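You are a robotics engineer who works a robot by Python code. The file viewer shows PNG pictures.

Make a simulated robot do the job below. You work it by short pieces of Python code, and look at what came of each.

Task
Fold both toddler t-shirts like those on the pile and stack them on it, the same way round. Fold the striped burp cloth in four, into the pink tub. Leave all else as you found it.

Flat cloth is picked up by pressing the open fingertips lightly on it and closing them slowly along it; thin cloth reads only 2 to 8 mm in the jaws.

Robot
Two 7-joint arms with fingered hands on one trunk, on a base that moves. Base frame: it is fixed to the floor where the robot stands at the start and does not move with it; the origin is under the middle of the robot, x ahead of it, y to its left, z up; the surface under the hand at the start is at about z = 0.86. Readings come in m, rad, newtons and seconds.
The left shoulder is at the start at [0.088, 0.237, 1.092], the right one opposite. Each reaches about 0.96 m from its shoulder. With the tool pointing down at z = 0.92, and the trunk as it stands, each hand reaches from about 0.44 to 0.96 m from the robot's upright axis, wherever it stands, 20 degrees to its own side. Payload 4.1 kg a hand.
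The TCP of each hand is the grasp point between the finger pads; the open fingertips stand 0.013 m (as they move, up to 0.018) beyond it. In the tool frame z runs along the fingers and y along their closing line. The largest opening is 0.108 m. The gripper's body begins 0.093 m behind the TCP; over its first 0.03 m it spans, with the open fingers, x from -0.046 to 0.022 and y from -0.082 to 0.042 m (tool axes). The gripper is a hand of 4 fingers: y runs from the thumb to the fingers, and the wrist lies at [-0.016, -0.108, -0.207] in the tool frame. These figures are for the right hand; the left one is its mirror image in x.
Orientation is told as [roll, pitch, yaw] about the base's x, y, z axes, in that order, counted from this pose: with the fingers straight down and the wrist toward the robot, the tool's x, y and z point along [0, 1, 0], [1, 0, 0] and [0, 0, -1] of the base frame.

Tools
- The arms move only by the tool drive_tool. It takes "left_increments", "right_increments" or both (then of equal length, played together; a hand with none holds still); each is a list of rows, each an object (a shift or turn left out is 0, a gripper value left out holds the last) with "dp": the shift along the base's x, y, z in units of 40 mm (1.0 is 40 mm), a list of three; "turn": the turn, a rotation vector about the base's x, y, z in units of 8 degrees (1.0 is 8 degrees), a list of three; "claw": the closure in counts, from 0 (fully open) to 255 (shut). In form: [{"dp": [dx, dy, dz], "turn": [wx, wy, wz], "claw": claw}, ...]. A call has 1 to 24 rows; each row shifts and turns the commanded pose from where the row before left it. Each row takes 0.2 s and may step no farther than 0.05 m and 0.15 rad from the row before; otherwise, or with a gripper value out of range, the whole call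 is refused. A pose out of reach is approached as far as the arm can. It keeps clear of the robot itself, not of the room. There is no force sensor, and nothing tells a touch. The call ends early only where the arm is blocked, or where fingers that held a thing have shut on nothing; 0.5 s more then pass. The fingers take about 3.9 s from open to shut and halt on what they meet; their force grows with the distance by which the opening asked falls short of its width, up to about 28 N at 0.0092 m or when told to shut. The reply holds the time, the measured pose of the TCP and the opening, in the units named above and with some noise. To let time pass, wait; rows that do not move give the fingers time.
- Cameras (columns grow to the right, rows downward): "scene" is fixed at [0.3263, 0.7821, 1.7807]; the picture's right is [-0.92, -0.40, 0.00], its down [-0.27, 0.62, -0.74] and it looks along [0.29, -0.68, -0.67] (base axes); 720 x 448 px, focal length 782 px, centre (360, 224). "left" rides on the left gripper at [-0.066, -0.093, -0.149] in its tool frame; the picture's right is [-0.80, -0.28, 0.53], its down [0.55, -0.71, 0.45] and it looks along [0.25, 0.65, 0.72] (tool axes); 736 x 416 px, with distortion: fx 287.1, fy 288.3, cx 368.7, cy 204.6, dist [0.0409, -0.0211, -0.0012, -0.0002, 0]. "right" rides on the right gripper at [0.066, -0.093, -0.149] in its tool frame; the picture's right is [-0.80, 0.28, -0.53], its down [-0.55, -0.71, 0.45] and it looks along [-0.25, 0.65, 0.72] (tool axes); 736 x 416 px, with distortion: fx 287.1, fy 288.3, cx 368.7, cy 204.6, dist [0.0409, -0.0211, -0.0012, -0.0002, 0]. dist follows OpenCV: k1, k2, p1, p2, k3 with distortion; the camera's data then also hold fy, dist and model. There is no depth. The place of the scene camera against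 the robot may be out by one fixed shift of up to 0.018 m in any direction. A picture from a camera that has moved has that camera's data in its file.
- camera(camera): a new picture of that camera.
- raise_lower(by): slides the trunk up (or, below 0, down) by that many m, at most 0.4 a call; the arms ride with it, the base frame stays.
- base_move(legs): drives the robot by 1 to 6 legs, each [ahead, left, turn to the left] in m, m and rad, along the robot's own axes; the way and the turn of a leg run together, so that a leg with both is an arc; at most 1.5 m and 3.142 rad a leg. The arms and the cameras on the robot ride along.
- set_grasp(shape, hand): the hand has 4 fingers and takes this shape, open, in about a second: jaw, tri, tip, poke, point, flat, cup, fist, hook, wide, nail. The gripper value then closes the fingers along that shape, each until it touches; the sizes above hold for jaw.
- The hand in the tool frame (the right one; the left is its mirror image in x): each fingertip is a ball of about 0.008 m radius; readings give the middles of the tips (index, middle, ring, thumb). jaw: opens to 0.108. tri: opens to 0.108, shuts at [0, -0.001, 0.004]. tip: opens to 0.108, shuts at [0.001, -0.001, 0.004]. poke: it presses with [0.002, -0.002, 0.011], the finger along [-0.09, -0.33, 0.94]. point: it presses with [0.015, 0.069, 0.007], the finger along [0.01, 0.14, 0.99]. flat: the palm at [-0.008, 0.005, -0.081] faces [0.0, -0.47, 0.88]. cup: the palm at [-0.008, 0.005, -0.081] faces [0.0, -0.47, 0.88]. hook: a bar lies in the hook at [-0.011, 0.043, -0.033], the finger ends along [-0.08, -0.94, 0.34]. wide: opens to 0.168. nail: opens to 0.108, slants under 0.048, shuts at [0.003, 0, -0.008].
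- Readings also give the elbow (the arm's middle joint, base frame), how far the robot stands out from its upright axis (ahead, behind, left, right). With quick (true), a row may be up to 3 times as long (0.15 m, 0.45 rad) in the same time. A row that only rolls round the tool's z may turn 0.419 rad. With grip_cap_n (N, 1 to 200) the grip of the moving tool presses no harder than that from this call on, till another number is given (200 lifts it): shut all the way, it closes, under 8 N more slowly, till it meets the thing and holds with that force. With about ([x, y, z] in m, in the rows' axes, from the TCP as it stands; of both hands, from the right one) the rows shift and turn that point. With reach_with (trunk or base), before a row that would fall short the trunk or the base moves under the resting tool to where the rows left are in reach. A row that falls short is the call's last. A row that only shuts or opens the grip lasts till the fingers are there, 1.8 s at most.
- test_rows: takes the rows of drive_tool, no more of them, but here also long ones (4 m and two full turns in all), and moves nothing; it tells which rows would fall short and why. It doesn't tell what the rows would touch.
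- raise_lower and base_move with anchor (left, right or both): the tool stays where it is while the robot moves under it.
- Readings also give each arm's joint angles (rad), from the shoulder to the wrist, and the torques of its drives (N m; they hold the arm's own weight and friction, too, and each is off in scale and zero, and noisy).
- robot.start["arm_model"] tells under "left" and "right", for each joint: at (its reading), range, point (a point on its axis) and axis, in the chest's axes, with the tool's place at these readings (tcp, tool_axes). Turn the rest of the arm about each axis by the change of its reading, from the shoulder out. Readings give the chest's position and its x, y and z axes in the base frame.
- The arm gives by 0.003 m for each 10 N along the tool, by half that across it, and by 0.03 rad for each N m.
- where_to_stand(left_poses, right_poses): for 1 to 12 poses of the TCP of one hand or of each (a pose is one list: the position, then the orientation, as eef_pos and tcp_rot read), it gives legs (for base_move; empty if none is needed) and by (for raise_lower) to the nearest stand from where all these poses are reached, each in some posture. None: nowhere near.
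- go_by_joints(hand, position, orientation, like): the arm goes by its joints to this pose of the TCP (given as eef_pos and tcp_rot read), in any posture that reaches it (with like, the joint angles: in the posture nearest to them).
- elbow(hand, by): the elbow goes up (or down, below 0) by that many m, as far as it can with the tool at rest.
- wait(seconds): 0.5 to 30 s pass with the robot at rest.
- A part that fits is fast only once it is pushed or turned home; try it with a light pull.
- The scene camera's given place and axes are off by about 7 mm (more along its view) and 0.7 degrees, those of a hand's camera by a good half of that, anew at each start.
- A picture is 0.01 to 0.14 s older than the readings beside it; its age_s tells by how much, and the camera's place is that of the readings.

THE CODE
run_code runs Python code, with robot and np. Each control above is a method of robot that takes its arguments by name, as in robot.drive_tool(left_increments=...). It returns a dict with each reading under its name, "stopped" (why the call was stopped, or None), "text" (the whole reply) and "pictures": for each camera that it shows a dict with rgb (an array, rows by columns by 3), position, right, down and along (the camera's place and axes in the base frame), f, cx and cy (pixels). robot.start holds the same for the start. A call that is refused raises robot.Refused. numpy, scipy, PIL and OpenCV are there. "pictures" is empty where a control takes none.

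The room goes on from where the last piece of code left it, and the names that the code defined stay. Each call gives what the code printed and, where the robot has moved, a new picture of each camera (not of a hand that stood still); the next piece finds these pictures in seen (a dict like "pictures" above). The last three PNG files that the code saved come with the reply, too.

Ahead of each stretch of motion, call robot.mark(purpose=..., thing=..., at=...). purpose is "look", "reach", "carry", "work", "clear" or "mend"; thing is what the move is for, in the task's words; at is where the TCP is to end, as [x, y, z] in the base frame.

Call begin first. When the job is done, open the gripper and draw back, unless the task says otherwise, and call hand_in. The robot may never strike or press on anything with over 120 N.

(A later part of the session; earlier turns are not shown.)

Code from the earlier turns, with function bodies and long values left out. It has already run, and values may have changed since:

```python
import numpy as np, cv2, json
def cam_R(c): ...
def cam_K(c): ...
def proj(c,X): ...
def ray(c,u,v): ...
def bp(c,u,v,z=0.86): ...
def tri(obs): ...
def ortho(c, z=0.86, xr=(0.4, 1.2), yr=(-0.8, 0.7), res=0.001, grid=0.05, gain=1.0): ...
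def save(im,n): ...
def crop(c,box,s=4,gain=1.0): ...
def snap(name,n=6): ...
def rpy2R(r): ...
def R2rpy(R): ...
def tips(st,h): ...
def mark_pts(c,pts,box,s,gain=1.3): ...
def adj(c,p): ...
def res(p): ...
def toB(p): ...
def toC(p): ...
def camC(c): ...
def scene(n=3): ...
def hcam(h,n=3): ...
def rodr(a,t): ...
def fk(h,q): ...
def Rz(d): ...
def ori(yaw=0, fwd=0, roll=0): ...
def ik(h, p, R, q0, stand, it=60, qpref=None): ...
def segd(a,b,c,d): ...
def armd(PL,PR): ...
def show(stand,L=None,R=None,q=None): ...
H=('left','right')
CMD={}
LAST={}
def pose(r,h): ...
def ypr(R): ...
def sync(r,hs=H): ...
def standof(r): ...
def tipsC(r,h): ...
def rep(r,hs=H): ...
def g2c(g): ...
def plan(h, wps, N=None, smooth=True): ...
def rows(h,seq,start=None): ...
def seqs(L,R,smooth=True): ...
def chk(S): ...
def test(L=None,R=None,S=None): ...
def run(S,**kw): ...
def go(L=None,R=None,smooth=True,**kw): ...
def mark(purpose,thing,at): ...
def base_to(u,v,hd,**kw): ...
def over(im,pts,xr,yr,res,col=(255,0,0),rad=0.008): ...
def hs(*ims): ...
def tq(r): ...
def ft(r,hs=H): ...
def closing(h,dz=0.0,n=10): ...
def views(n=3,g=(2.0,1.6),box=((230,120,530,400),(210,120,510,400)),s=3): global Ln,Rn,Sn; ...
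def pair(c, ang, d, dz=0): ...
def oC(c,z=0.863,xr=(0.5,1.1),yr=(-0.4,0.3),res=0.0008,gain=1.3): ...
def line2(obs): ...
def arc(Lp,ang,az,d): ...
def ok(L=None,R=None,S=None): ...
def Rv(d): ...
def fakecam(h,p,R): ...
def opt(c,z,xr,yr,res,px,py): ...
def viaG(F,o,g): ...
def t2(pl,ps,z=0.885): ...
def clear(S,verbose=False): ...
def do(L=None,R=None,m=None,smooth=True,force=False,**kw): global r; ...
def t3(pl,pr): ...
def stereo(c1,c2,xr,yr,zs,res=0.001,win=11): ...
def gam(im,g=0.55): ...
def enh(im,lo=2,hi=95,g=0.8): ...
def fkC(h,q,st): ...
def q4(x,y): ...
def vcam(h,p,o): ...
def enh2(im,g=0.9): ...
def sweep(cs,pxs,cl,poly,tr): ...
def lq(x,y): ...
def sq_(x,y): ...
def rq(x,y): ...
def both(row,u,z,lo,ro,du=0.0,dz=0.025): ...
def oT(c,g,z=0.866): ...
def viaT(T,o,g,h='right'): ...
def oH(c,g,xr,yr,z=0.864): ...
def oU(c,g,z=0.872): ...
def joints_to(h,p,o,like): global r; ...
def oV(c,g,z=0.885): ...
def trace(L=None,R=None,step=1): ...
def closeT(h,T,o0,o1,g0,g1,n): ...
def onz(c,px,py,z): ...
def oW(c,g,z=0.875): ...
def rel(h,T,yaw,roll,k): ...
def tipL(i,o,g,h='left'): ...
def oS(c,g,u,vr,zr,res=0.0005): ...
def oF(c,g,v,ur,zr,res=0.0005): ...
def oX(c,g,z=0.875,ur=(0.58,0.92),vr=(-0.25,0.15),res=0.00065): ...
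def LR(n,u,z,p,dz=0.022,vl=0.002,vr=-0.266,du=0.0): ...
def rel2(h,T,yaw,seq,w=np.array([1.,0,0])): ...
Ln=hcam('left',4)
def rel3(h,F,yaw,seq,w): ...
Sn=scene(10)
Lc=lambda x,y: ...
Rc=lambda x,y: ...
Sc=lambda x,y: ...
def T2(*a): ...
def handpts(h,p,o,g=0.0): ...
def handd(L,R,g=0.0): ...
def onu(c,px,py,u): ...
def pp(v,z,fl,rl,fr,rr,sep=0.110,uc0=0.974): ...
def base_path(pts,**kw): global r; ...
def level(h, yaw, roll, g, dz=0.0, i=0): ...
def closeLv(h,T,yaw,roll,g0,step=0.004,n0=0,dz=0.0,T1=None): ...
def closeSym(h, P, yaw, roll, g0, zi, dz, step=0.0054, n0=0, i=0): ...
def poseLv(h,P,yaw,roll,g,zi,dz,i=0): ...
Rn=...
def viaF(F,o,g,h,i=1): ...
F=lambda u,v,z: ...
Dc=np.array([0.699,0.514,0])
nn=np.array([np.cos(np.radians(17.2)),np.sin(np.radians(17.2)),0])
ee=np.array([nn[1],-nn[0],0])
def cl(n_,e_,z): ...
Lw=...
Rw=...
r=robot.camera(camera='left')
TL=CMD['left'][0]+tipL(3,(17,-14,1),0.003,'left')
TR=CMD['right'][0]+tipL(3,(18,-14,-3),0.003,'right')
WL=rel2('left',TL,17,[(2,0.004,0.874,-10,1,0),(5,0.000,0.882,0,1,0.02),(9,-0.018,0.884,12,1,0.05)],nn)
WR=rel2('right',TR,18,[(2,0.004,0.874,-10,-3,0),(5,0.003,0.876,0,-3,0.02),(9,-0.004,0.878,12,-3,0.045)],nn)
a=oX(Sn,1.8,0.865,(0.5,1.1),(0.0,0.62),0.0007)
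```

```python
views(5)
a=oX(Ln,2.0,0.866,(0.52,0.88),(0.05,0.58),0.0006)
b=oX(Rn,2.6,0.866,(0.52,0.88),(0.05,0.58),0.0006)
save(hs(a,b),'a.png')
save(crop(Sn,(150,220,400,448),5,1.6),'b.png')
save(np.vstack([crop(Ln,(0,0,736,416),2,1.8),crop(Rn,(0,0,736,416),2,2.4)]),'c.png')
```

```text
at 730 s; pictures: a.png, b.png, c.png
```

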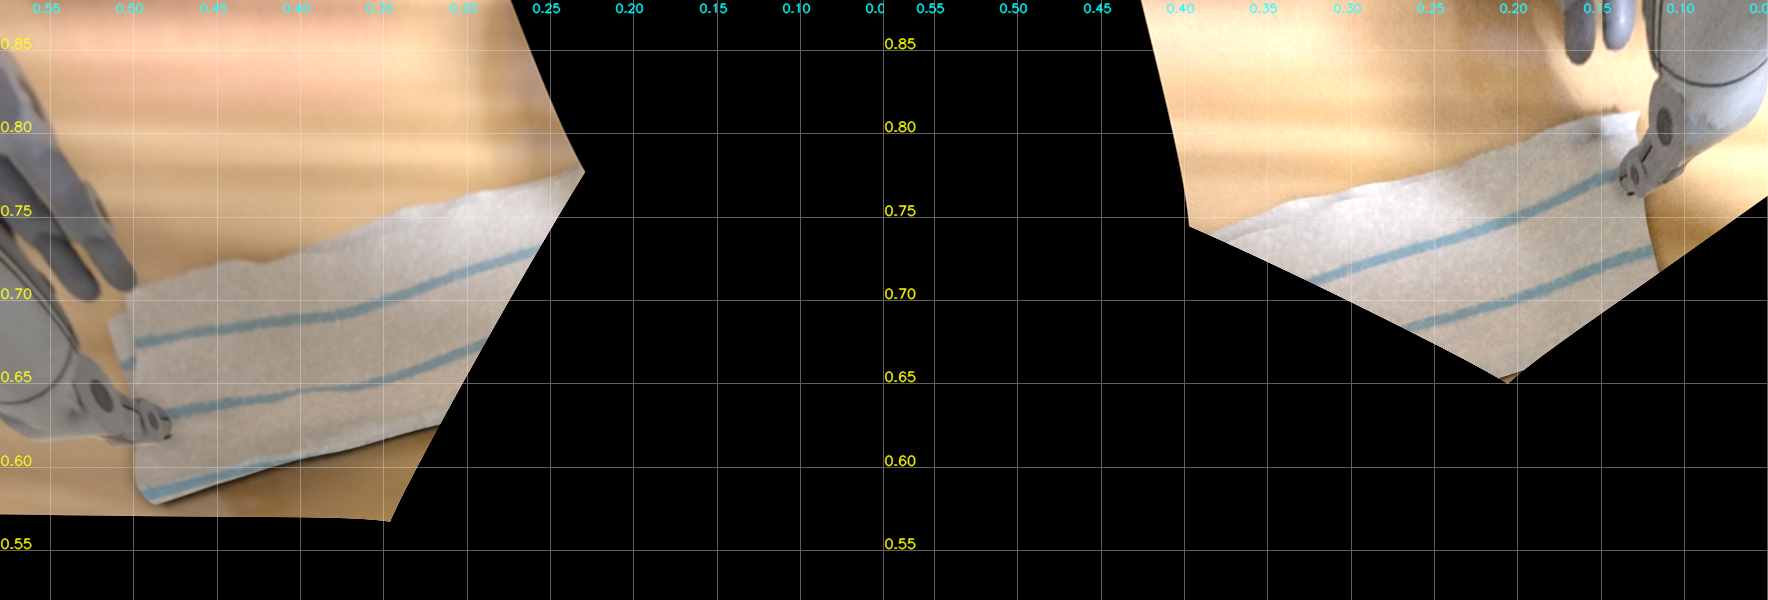

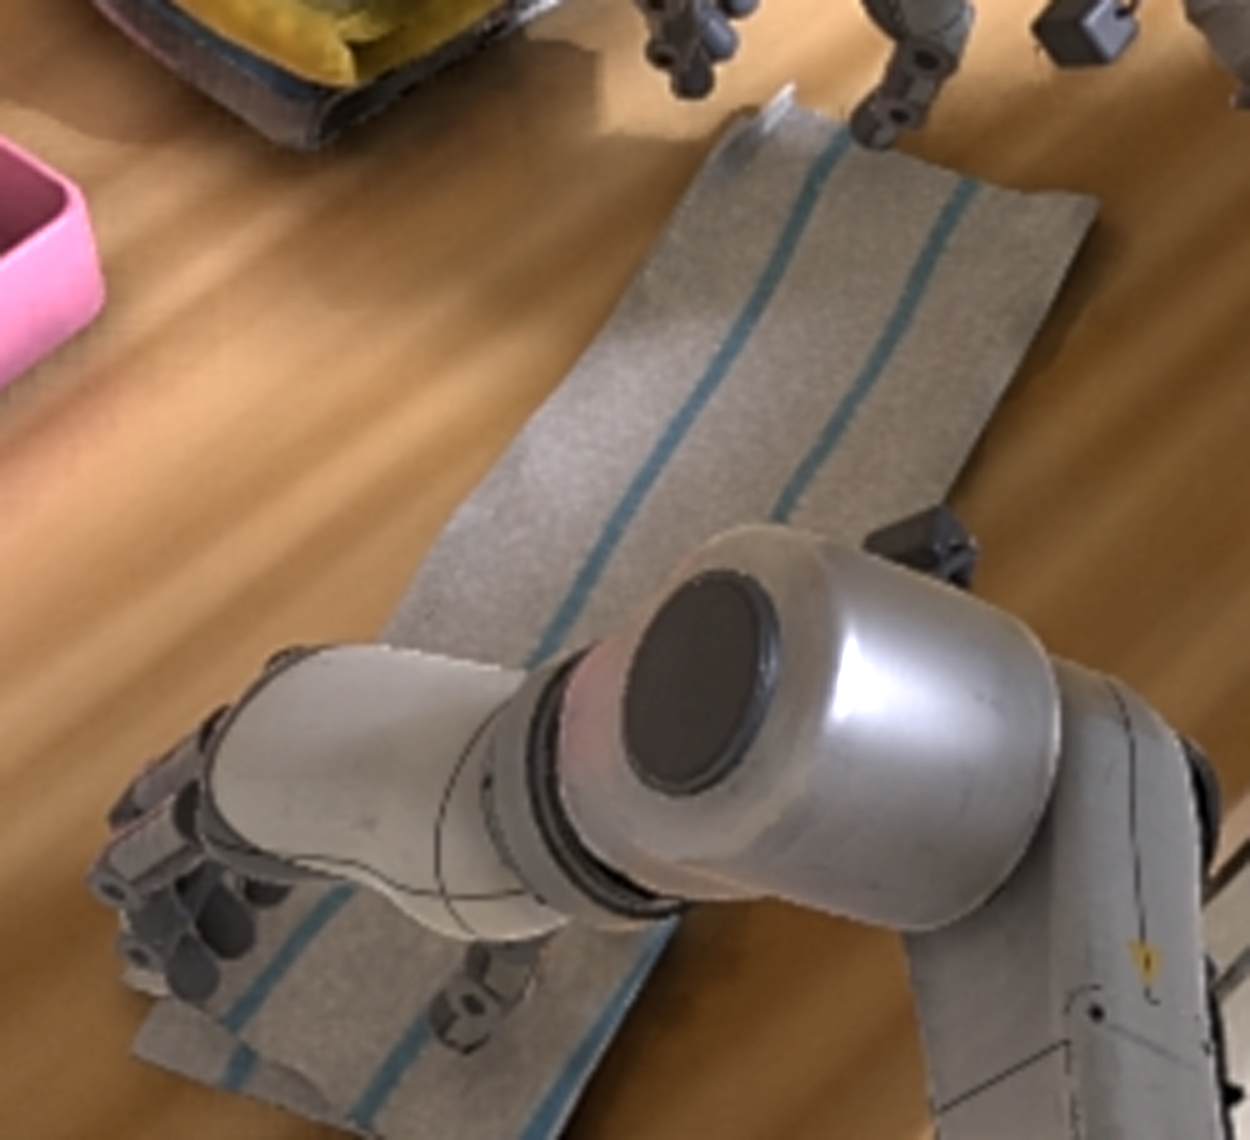

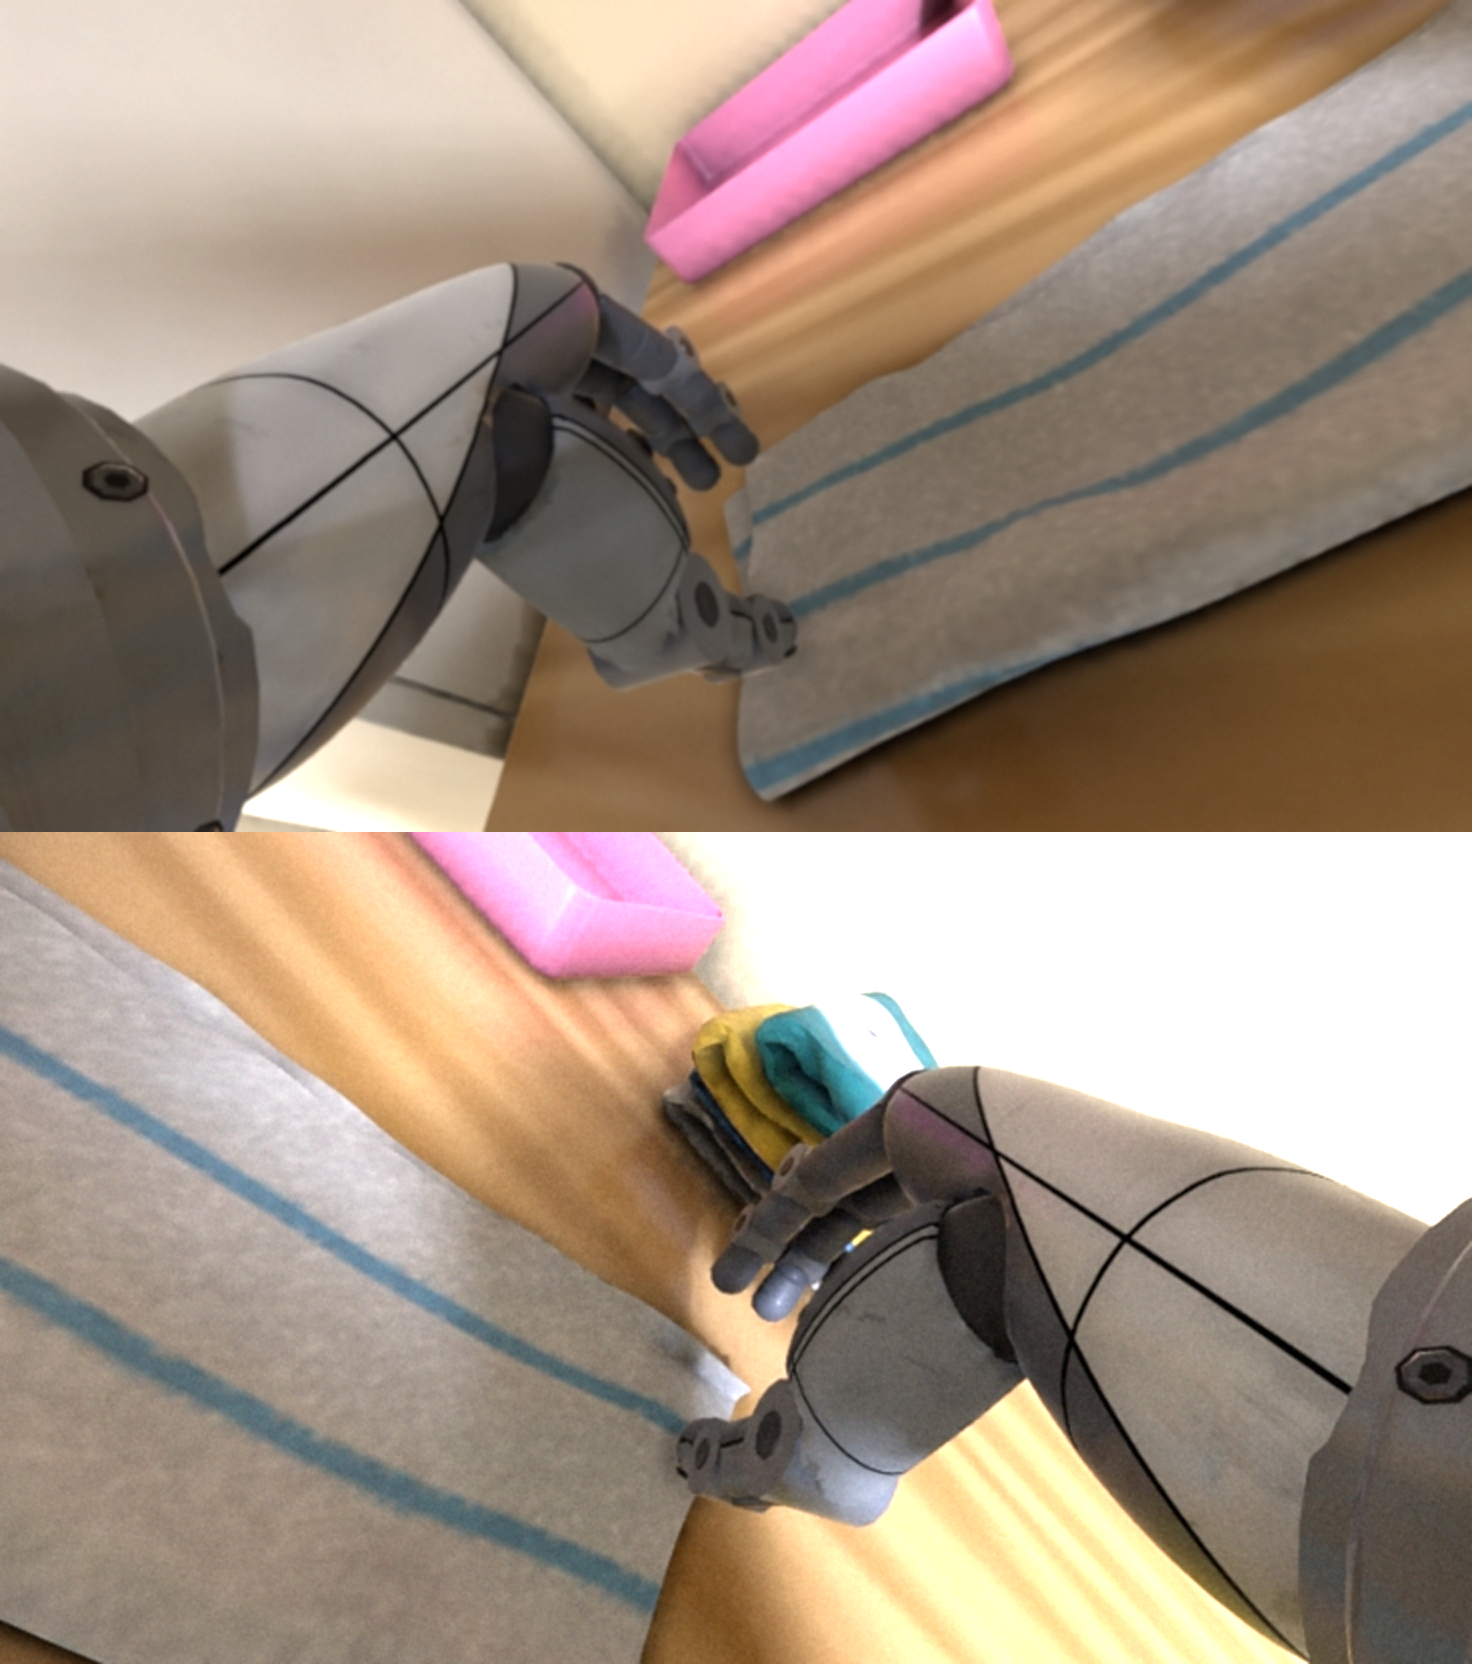

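```python
print(tri([(Sn,308.4,237.2),(Rn,374,280)]))
for z in (0.866,0.875,0.88): print(z,onz(Sn,369.6,260,z),onz(Ln,385,399,z))
M=np.array([0.686,0.310,0])
p0,o0=poseLv('right',M,106,0,0.10,0.895,0)
print(p0,o0)
WL=[(3,CMD['left'][0]+[-0.01,0,0.04],None,None),(14,np.array([0.28,0.56,0.99]),(38,0,0),0.108)]
WR=[(3,CMD['right'][0]+[-0.01,0.005,0.04],(25,10,-2),None),(16,p0+[0.005,-0.01,0.04],(98,0,0),0.10),(20,p0,o0,0.10)]
trace(WL,WR,2)
q={h:np.array(LAST['r'][h+'_joint angles']) for h in H}
for st in ((0.17,0.23,35,1.256),(0.17,0.23,35,1.35)):
    print(st)
    qq=dict(q)
    for x in (((0.686,0.31,1.08),(106,10,0)),((0.85,0.45,1.08),(95,25,0)),((0.99,0.52,1.07),(90,25,0)),((0.99,0.53,1.01),(90,25,0)),((0.99,0.47,0.94),(90,25,0)),((0.99,0.415,0.888),(90,15,0))):
        qq=show(st,None,x,qq); print('     ',handd(((0.25,0.72,1.0),(60,0,0)),x)[2][2:])
```

```text
(array([0.80014292, 0.13074048, 0.8745657 ]), [array([-0.1, -0.8]), array([-2. ,  0.7])])
0.866 [0.68864565 0.10307675 0.866     ] [0.57808741 0.48581102 0.866     ]
0.875 [0.68303778 0.110133   0.875     ] [0.57635056 0.47959639 0.875     ]
0.88 [0.6799223  0.11405314 0.88      ] [0.57538564 0.47614382 0.88      ]
[0.686      0.31       0.89849987] (106, 0.4939168986187558, 0)
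0  l [ 0.61  0.63 -0.81  1.86  0.14 -1.34  1.08] el [0.22 0.61 1.01] e 0.000 r [ 0.64  0.52 -0.7   1.67  0.2  -1.21  0.8 ] el [ 0.44 -0.16  1.01] e 0.000 0.35
2  l [ 0.62  0.65 -0.79  1.93  0.17 -1.4   1.07] el [0.22 0.62 1.02] e 0.000 r [ 0.68  0.56 -0.69  1.73  0.32 -1.23  0.74] el [ 0.45 -0.17  1.02] e 0.000 0.35
4  l [ 0.62  0.66 -0.76  2.    0.2  -1.52  1.11] el [0.21 0.62 1.02] e 0.000 r [ 0.71  0.61 -0.72  1.75  0.49 -1.15  0.58] el [ 0.46 -0.19  1.04] e 0.000 0.35
6  l [ 0.57  0.71 -0.73  2.14  0.23 -1.65  1.16] el [0.19 0.63 1.02] e 0.000 r [ 0.76  0.64 -0.77  1.74  0.66 -1.1   0.42] el [ 0.47 -0.19  1.05] e 0.000 0.35
8  l [ 0.49  0.78 -0.67  2.31  0.27 -1.77  1.23] el [0.16 0.65 1.02] e 0.000 r [ 0.83  0.64 -0.82  1.72  0.83 -1.06  0.25] el [ 0.49 -0.17  1.07] e 0.000 0.36
10  l [ 0.34  0.87 -0.58  2.48  0.3  -1.88  1.28] el [0.1  0.67 1.03] e 0.013 r [ 0.91  0.62 -0.87  1.66  1.01 -1.04  0.06] el [ 0.5  -0.16  1.09] e 0.000 0.4
12  l [ 0.03  0.82 -0.31  2.48  0.27 -1.98  1.14] el [-0.    0.65  0.99] e 0.086 r [ 0.99  0.58 -0.91  1.58  1.2  -1.05 -0.15] el [ 0.51 -0.13  1.11] e 0.000 0.5
14  l [-0.15  0.66 -0.1   2.48  0.22 -1.98  0.93] el [-0.06  0.59  0.95] e 0.112 r [ 1.06  0.53 -0.93  1.47  1.38 -1.1  -0.4 ] el [ 0.52 -0.1   1.13] e 0.000 0.54
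16  l [-0.14  0.61 -0.09  2.48  0.2  -1.98  0.87] el [-0.05  0.58  0.94] e 0.107 r [ 1.09  0.49 -0.94  1.38  1.49 -1.14 -0.57] el [ 0.53 -0.08  1.13] e 0.000 0.52
18  l [-0.13  0.59 -0.09  2.48  0.19 -1.98  0.85] el [-0.04  0.57  0.94] e 0.105 r [ 1.09  0.45 -0.95  1.31  1.52 -1.14 -0.69] el [ 0.52 -0.07  1.12] e 0.000 0.51
19  l [-0.13  0.58 -0.08  2.48  0.18 -1.98  0.84] el [-0.04  0.57  0.94] e 0.105 r [ 1.08  0.43 -0.95  1.27  1.54 -1.15 -0.76] el [ 0.52 -0.06  1.12] e 0.000 0.51
left hand would fall short: row 12, 13, 14, 15, 16, 17, 18, 19, 20 (row 12: joint 4, 6 at its end (1 is at the shoulder); short by 0.045 m and 0.035 r
(0.17, 0.23, 35, 1.256)
  right ((0.686, 0.31, 1.08), (106, 10, 0)) err 0.000 0.0 [ 0.58  1.48 -0.47  2.4   1.8  -0.85 -0.27] elbow [ 0.67 -0.16  1.25] wrist [0.74 0.18 1.27]
      [np.float64(0.299), np.float64(0.121)]
  right ((0.85, 0.45, 1.08), (95, 25, 0)) err 0.000 0.0 [ 0.79  1.07 -0.57  1.82  1.7  -0.82 -0.4 ] elbow [ 0.73 -0.03  1.16] wrist [0.88 0.27 1.22]
      [np.float64(0.158), np.float64(0.054)]
  right ((0.99, 0.52, 1.07), (90, 25, 0)) err 0.000 0.0 [ 1.05  0.74 -0.51  1.09  1.7  -1.01 -0.74] elbow [0.74 0.12 1.17] wrist [1.01 0.33 1.21]
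      [np.float64(0.034), np.float64(0.061)]
  right ((0.99, 0.53, 1.01), (90, 25, 0)) err 0.000 0.0 [ 1.    0.64 -0.45  1.    1.65 -1.   -0.85] elbow [0.73 0.14 1.14] wrist [1.01 0.34 1.15]
      [np.float64(0.034), np.float64(0.121)]
  right ((0.99, 0.47, 0.94), (90, 25, 0)) err 0.000 0.0 [ 0.84  0.66 -0.36  1.03  1.66 -1.02 -0.98] elbow [0.72 0.1  1.09] wrist [1.01 0.28 1.08]
      [np.float64(0.034), np.float64(0.191)]
  right ((0.99, 0.415, 0.888), (90, 15, 0)) err 0.000 0.0 [ 0.8   0.71 -0.42  1.04  1.58 -1.07 -0.95] elbow [0.71 0.08 1.09] wrist [1.01 0.26 1.06]
      [np.float64(0.034), np.float64(0.213)]
(0.17, 0.23, 35, 1.35)
  right ((0.686, 0.31, 1.08), (106, 10, 0)) err 0.000 0.0 [ 0.86  1.53 -1.14  2.38  1.64 -0.49 -0.33] elbow [ 0.68 -0.14  1.38] wrist [0.74 0.18 1.27]
      [np.float64(0.299), np.float64(0.121)]
  right ((0.85, 0.45, 1.08), (95, 25, 0)) err 0.000 0.0 [ 0.81  1.1  -0.84  1.76  1.83 -0.57 -0.59] elbow [ 0.73 -0.04  1.26] wrist [0.88 0.27 1.22]
      [np.float64(0.158), np.float64(0.054)]
  right ((0.99, 0.52, 1.07), (90, 25, 0)) err 0.000 0.0 [ 0.99  0.68 -0.57  0.96  1.79 -0.92 -0.94] elbow [0.73 0.12 1.23] wrist [1.01 0.33 1.21]
      [np.float64(0.034), np.float64(0.061)]
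  right ((0.99, 0.53, 1.01), (90, 25, 0)) err 0.000 0.0 [ 0.98  0.54 -0.41  0.76  1.69 -0.98 -1.11] elbow [0.72 0.17 1.21] wrist [1.01 0.34 1.15]
      [np.float64(0.034), np.float64(0.121)]
  right ((0.99, 0.47, 0.94), (90, 25, 0)) err 0.000 0.0 [ 0.87  0.52 -0.26  0.68  1.65 -1.04 -1.3 ] elbow [0.7  0.15 1.17] wrist [1.01 0.28 1.08]
      [np.float64(0.034), np.float64(0.191)]
  right ((0.99, 0.415, 0.888), (90, 15, 0)) err 0.000 0.0 [ 0.84  0.53 -0.29  0.65  1.53 -1.07 -1.28] elbow [0.7  0.14 1.16] wrist [1.01 0.26 1.06]
      [np.float64(0.034), np.float64(0.213)]
at 730 s; pictures: scene
```

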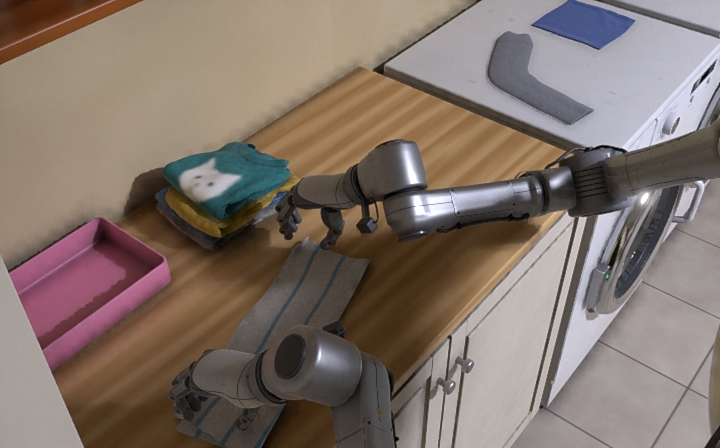

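```python
q={h:np.array(LAST['r'][h+'_joint angles']) for h in H}
st0=standof(LAST['r'])
for x in (((0.47,0.50,0.92),(5,0,0)),((0.48,0.49,0.92),(5,10,0)),((0.50,0.49,0.93),(5,15,0)),((0.50,0.49,0.93),(10,5,0))):
    qq=show(st0,x,None,q); qq=show((0.10,0.18,25,1.256),x,None,qq); qq=show((0.17,0.23,35,1.256),x,None,qq)
    c=vcam('left',x[0],x[1]); print('   view',[np.round(proj(c,np.array(P))).tolist() for P in ((0.686,0.31,0.87),(0.686,0.31,1.05),(0.99,0.46,0.9),(0.69,0.1,0.87))])
    w=np.array(x[0])+ori(*x[1])@np.array([0.016,-0.108,-0.207]); print('   scene px wrist',proj(Sn,w),'strip',proj(Sn,np.array([0.63,0.30,0.87])))
```

```text
left ((0.47, 0.5, 0.92), (5, 0, 0)) err 0.000 0.0 [ 0.36  0.98 -0.7   2.33  0.47 -1.36  0.96] elbow [0.09 0.7  1.06] wrist [0.36 0.51 1.13]
  left ((0.47, 0.5, 0.92), (5, 0, 0)) err 0.000 0.0 [ 0.46  0.8  -0.93  2.45  0.33 -1.52  1.  ] elbow [0.12 0.72 1.02] wrist [0.36 0.51 1.13]
  left ((0.47, 0.5, 0.92), (5, 0, 0)) err 0.014 2.0 [ 0.37  0.49 -1.01  2.48  0.16 -1.74  0.8 ] elbow [0.14 0.68 0.94] wrist [0.37 0.51 1.12]
   view [[503.0, 13.0], [435.0, -247.0], [330.0, -3.0], [-1000.0, -1000.0]]
   scene px wrist [374.61755396 453.2587223 ] strip [317.46491352 349.05410418]
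  left ((0.48, 0.49, 0.92), (5, 10, 0)) err 0.000 0.0 [ 0.28  0.96 -0.74  2.34  0.21 -1.23  1.01] elbow [0.07 0.69 1.04] wrist [0.34 0.49 1.1 ]
  left ((0.48, 0.49, 0.92), (5, 10, 0)) err 0.000 0.0 [ 0.35  0.75 -0.95  2.44  0.07 -1.41  0.97] elbow [0.09 0.7  0.99] wrist [0.34 0.49 1.1 ]
  left ((0.48, 0.49, 0.92), (5, 10, 0)) err 0.009 1.2 [ 0.26  0.48 -1.05  2.48 -0.08 -1.56  0.75] elbow [0.1  0.65 0.92] wrist [0.34 0.49 1.1 ]
   view [[511.0, 54.0], [437.0, -170.0], [356.0, 48.0], [721.0, -90.0]]
   scene px wrist [402.60987666 470.3623871 ] strip [317.46491352 349.05410418]
  left ((0.5, 0.49, 0.93), (5, 15, 0)) err 0.000 0.0 [ 0.29  0.94 -0.74  2.31  0.13 -1.17  1.03] elbow [0.07 0.68 1.03] wrist [0.34 0.49 1.1 ]
  left ((0.5, 0.49, 0.93), (5, 15, 0)) err 0.000 0.0 [ 0.36  0.74 -0.95  2.41 -0.   -1.34  0.98] elbow [0.1  0.7  0.99] wrist [0.34 0.49 1.1 ]
  left ((0.5, 0.49, 0.93), (5, 15, 0)) err 0.000 0.0 [ 0.31  0.51 -1.1   2.48 -0.14 -1.47  0.82] elbow [0.11 0.67 0.93] wrist [0.34 0.49 1.1 ]
   view [[530.0, 81.0], [456.0, -129.0], [373.0, 75.0], [746.0, -62.0]]
   scene px wrist [399.64899683 468.43092925] strip [317.46491352 349.05410418]
  left ((0.5, 0.49, 0.93), (10, 5, 0)) err 0.000 0.0 [ 0.4   0.91 -0.74  2.3   0.33 -1.4   1.05] elbow [0.11 0.68 1.04] wrist [0.37 0.48 1.13]
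  left ((0.5, 0.49, 0.93), (10, 5, 0)) err 0.000 0.0 [ 0.49  0.71 -0.96  2.41  0.2  -1.57  1.07] elbow [0.15 0.7  1.  ] wrist [0.37 0.48 1.13]
  left ((0.5, 0.49, 0.93), (10, 5, 0)) err 0.000 0.0 [ 0.42  0.44 -1.07  2.46  0.02 -1.73  0.9 ] elbow [0.16 0.67 0.94] wrist [0.37 0.48 1.13]
   view [[541.0, 49.0], [482.0, -216.0], [366.0, 19.0], [-1000.0, -1000.0]]
   scene px wrist [378.97935349 430.05554703] strip [317.46491352 349.05410418]
at 730 s; pictures: none, as the robot has not moved
```

```python
p0,o0=poseLv('right',M,106,0,0.10,0.897,0)
WL=[(3,CMD['left'][0]+[-0.015,0,0.035],(15,14,0),None),(10,np.array([0.52,0.49,0.945]),(5,18,0),0.06)]
WR=[(3,CMD['right'][0]+[-0.01,0.005,0.035],(27,10,-2),None),(14,p0+[0.006,-0.015,0.03],(98,1,0),0.10),(18,p0,o0,0.10)]
S=seqs(WL,WR); print(min(handd(a[:2],b[:2],0.1)[0] for a,b in zip(S['left'],S['right'])))
mark('reach','striped burp cloth',p0)
print(do(WL,WR))
views(3)
a=oX(Sn,1.8,0.868,(0.52,0.88),(0.05,0.58),0.0006)
b=oX(Rn,2.6,0.868,(0.52,0.88),(0.05,0.58),0.0006)
c=oX(Ln,2.0,0.868,(0.52,0.88),(0.05,0.58),0.0006)
save(np.vstack([hs(a,b),hs(c,c*0)]),'a.png')
```

```text
0.131
t 734.7 stopped: None stand [ 0.025  0.125 14.754  1.256]
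  left [0.5189 0.4909 0.9467] [ 5.1 17.8  0.1] d [-1.1  0.9  1.7] gap 0.0592 tipz [0.9466 0.9461 0.9509 0.9246] q [ 0.3   0.93 -0.72  2.32  0.1  -1.17  1.03] elb [0.08 0.68 1.03]
  right [0.6863 0.3084 0.9006] [1.06e+02 5.00e-01 1.00e-01] d [ 0.3 -1.6  0.1] gap 0.1015 tipz [0.888  0.8875 0.893  0.8892] q [ 1.05  0.44 -0.9   1.34  1.48 -1.18 -0.72] elb [ 0.52 -0.07  1.11]
True
at 735 s; pictures: scene, right, left, h.png, a.png
```

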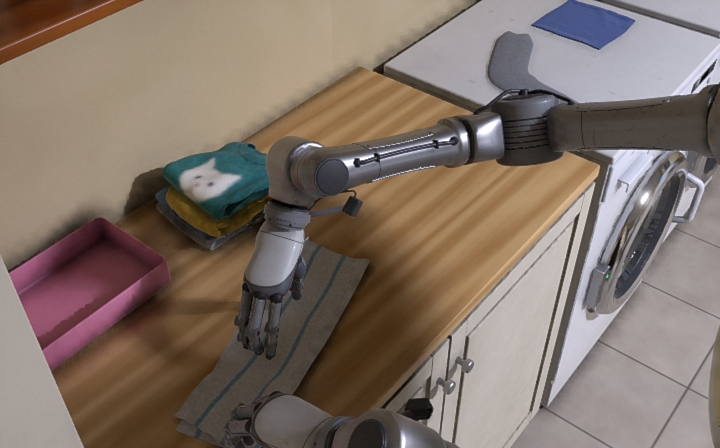

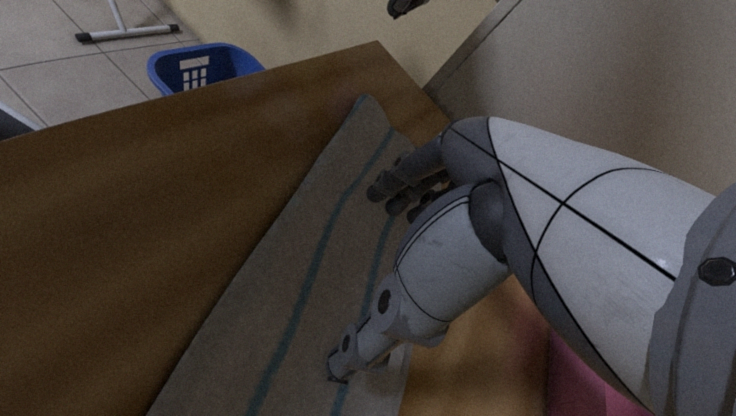

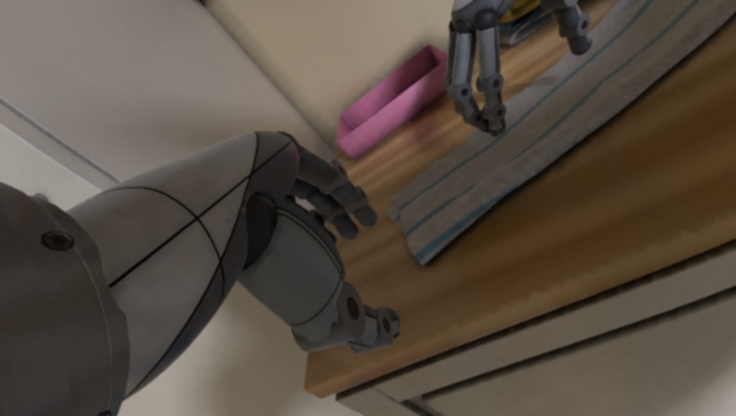

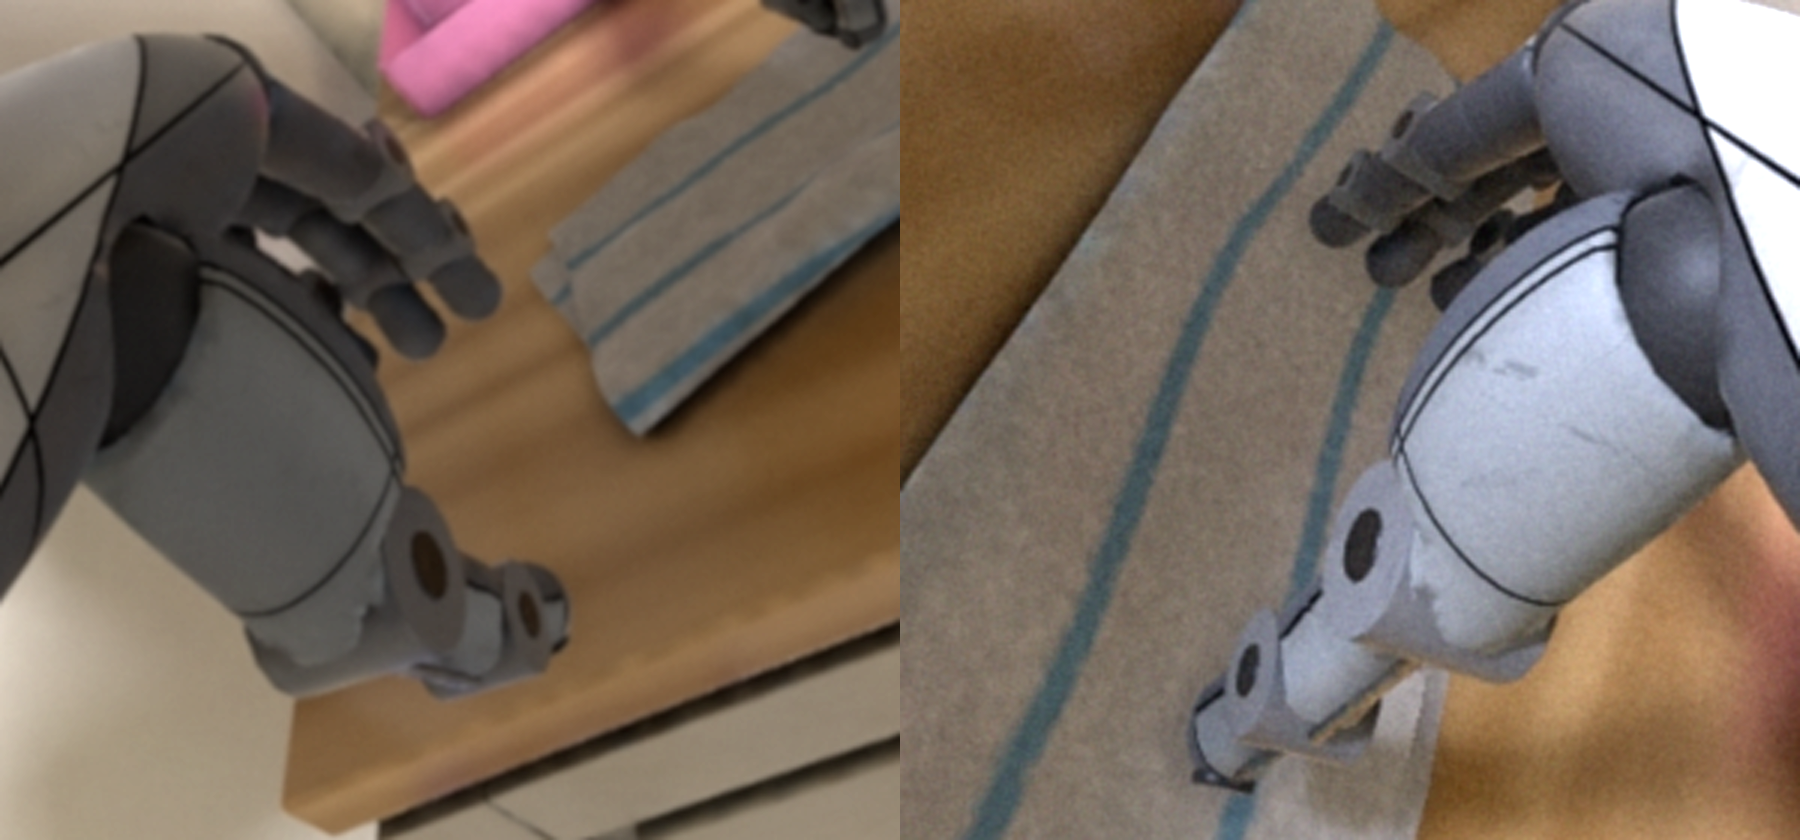

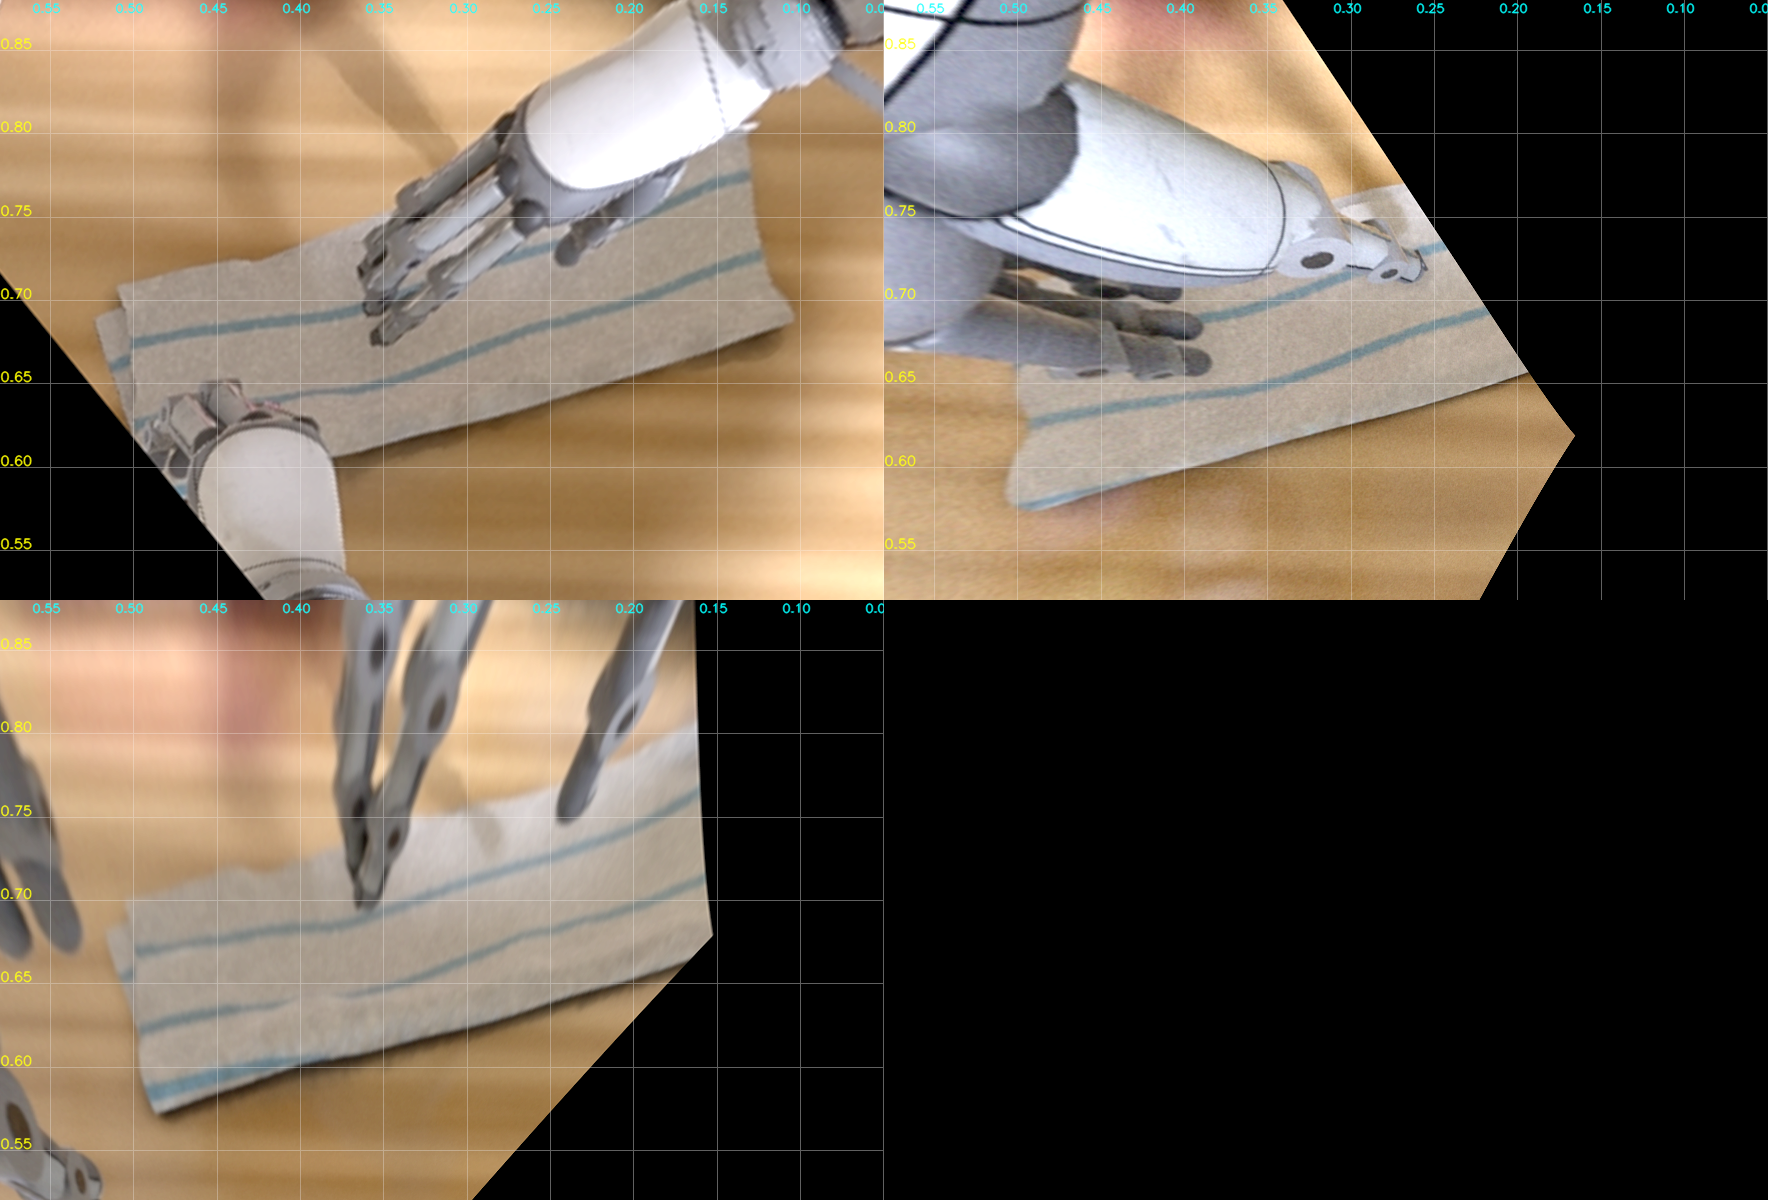

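```python
M=np.array([0.685,0.3145,0])
p1,o1=poseLv('right',M,106,0,0.10,0.879,-0.0015); p2,o2=poseLv('right',M,106,0,0.10,0.8685,-0.0015)
print(do(None,[(2,p1,o1,0.10),(5,p2,o2,0.10)],m=('reach','striped burp cloth')))
print(np.round(tipsC(r,'right'),4))
```

```text
t 735.8 stopped: None stand [ 0.025  0.125 14.754  1.256]
  right [0.6855 0.3128 0.873 ] [ 1.06e+02  1.10e+00 -1.00e-01] d [ 0.5 -1.7  1.8] gap 0.1015 tipz [0.861  0.8605 0.8661 0.8616] q [ 1.02  0.4  -0.91  1.28  1.47 -1.15 -0.77] elb [ 0.52 -0.06  1.1 ]
True
[[0.6616 0.3664 0.869 ]
 [0.6786 0.3713 0.8685]
 [0.6961 0.3769 0.8741]
 [0.7083 0.2595 0.8696]]
at 736 s; pictures: scene, right
```

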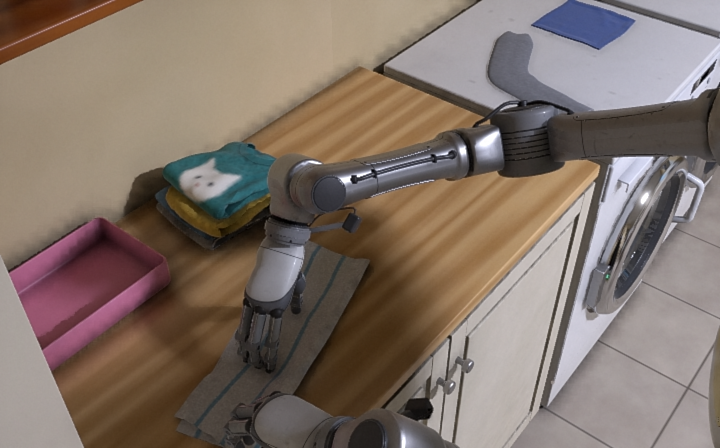

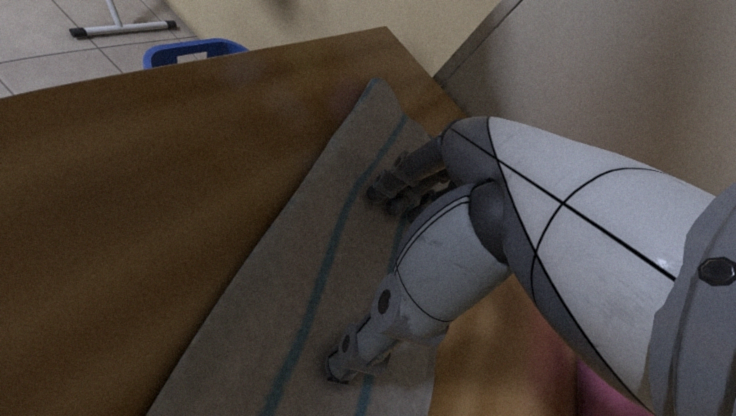

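```python
p2,o2=poseLv('right',M,106,0,0.10,0.8668,-0.0022)
W=[(1,p2,o2,0.10)]+closeSym('right',M,106,0,0.10,0.8668,-0.0022,step=0.005,n0=1)[:7]
print([(w[0],round(w[3],3),round(w[2][1],1)) for w in W])
print(do(None,W,m=('work','striped burp cloth'),smooth=False))
print(np.round(tipsC(r,'right'),4))
views(3)
save(hs(crop(Ln,(380,0,736,280),3,2.0),crop(Sn,(150,200,400,448),3.4,1.6)),'a.png')
```

```text
[(1, 0.1, 1.6), (2, 0.095, 1.6), (3, 0.09, 1.7), (4, 0.085, 1.8), (5, 0.08, 1.9), (6, 0.075, 2.0), (7, 0.07, 2.1), (8, 0.065, 2.2)]
t 738.1 stopped: None stand [ 0.025  0.125 14.754  1.256]
  right [0.6849 0.3146 0.8737] [106.2   2.   -0.3] d [-0.1  0.1  4.5] gap 0.0721 tipz [0.8632 0.8639 0.8676 0.8617] q [ 1.02  0.4  -0.9   1.28  1.48 -1.14 -0.78] elb [ 0.52 -0.06  1.09]
True
[[0.6646 0.35   0.8712]
 [0.6826 0.356  0.8719]
 [0.7005 0.3611 0.8756]
 [0.7029 0.2702 0.8697]]
at 738 s; pictures: scene, right, h.png, a.png
```

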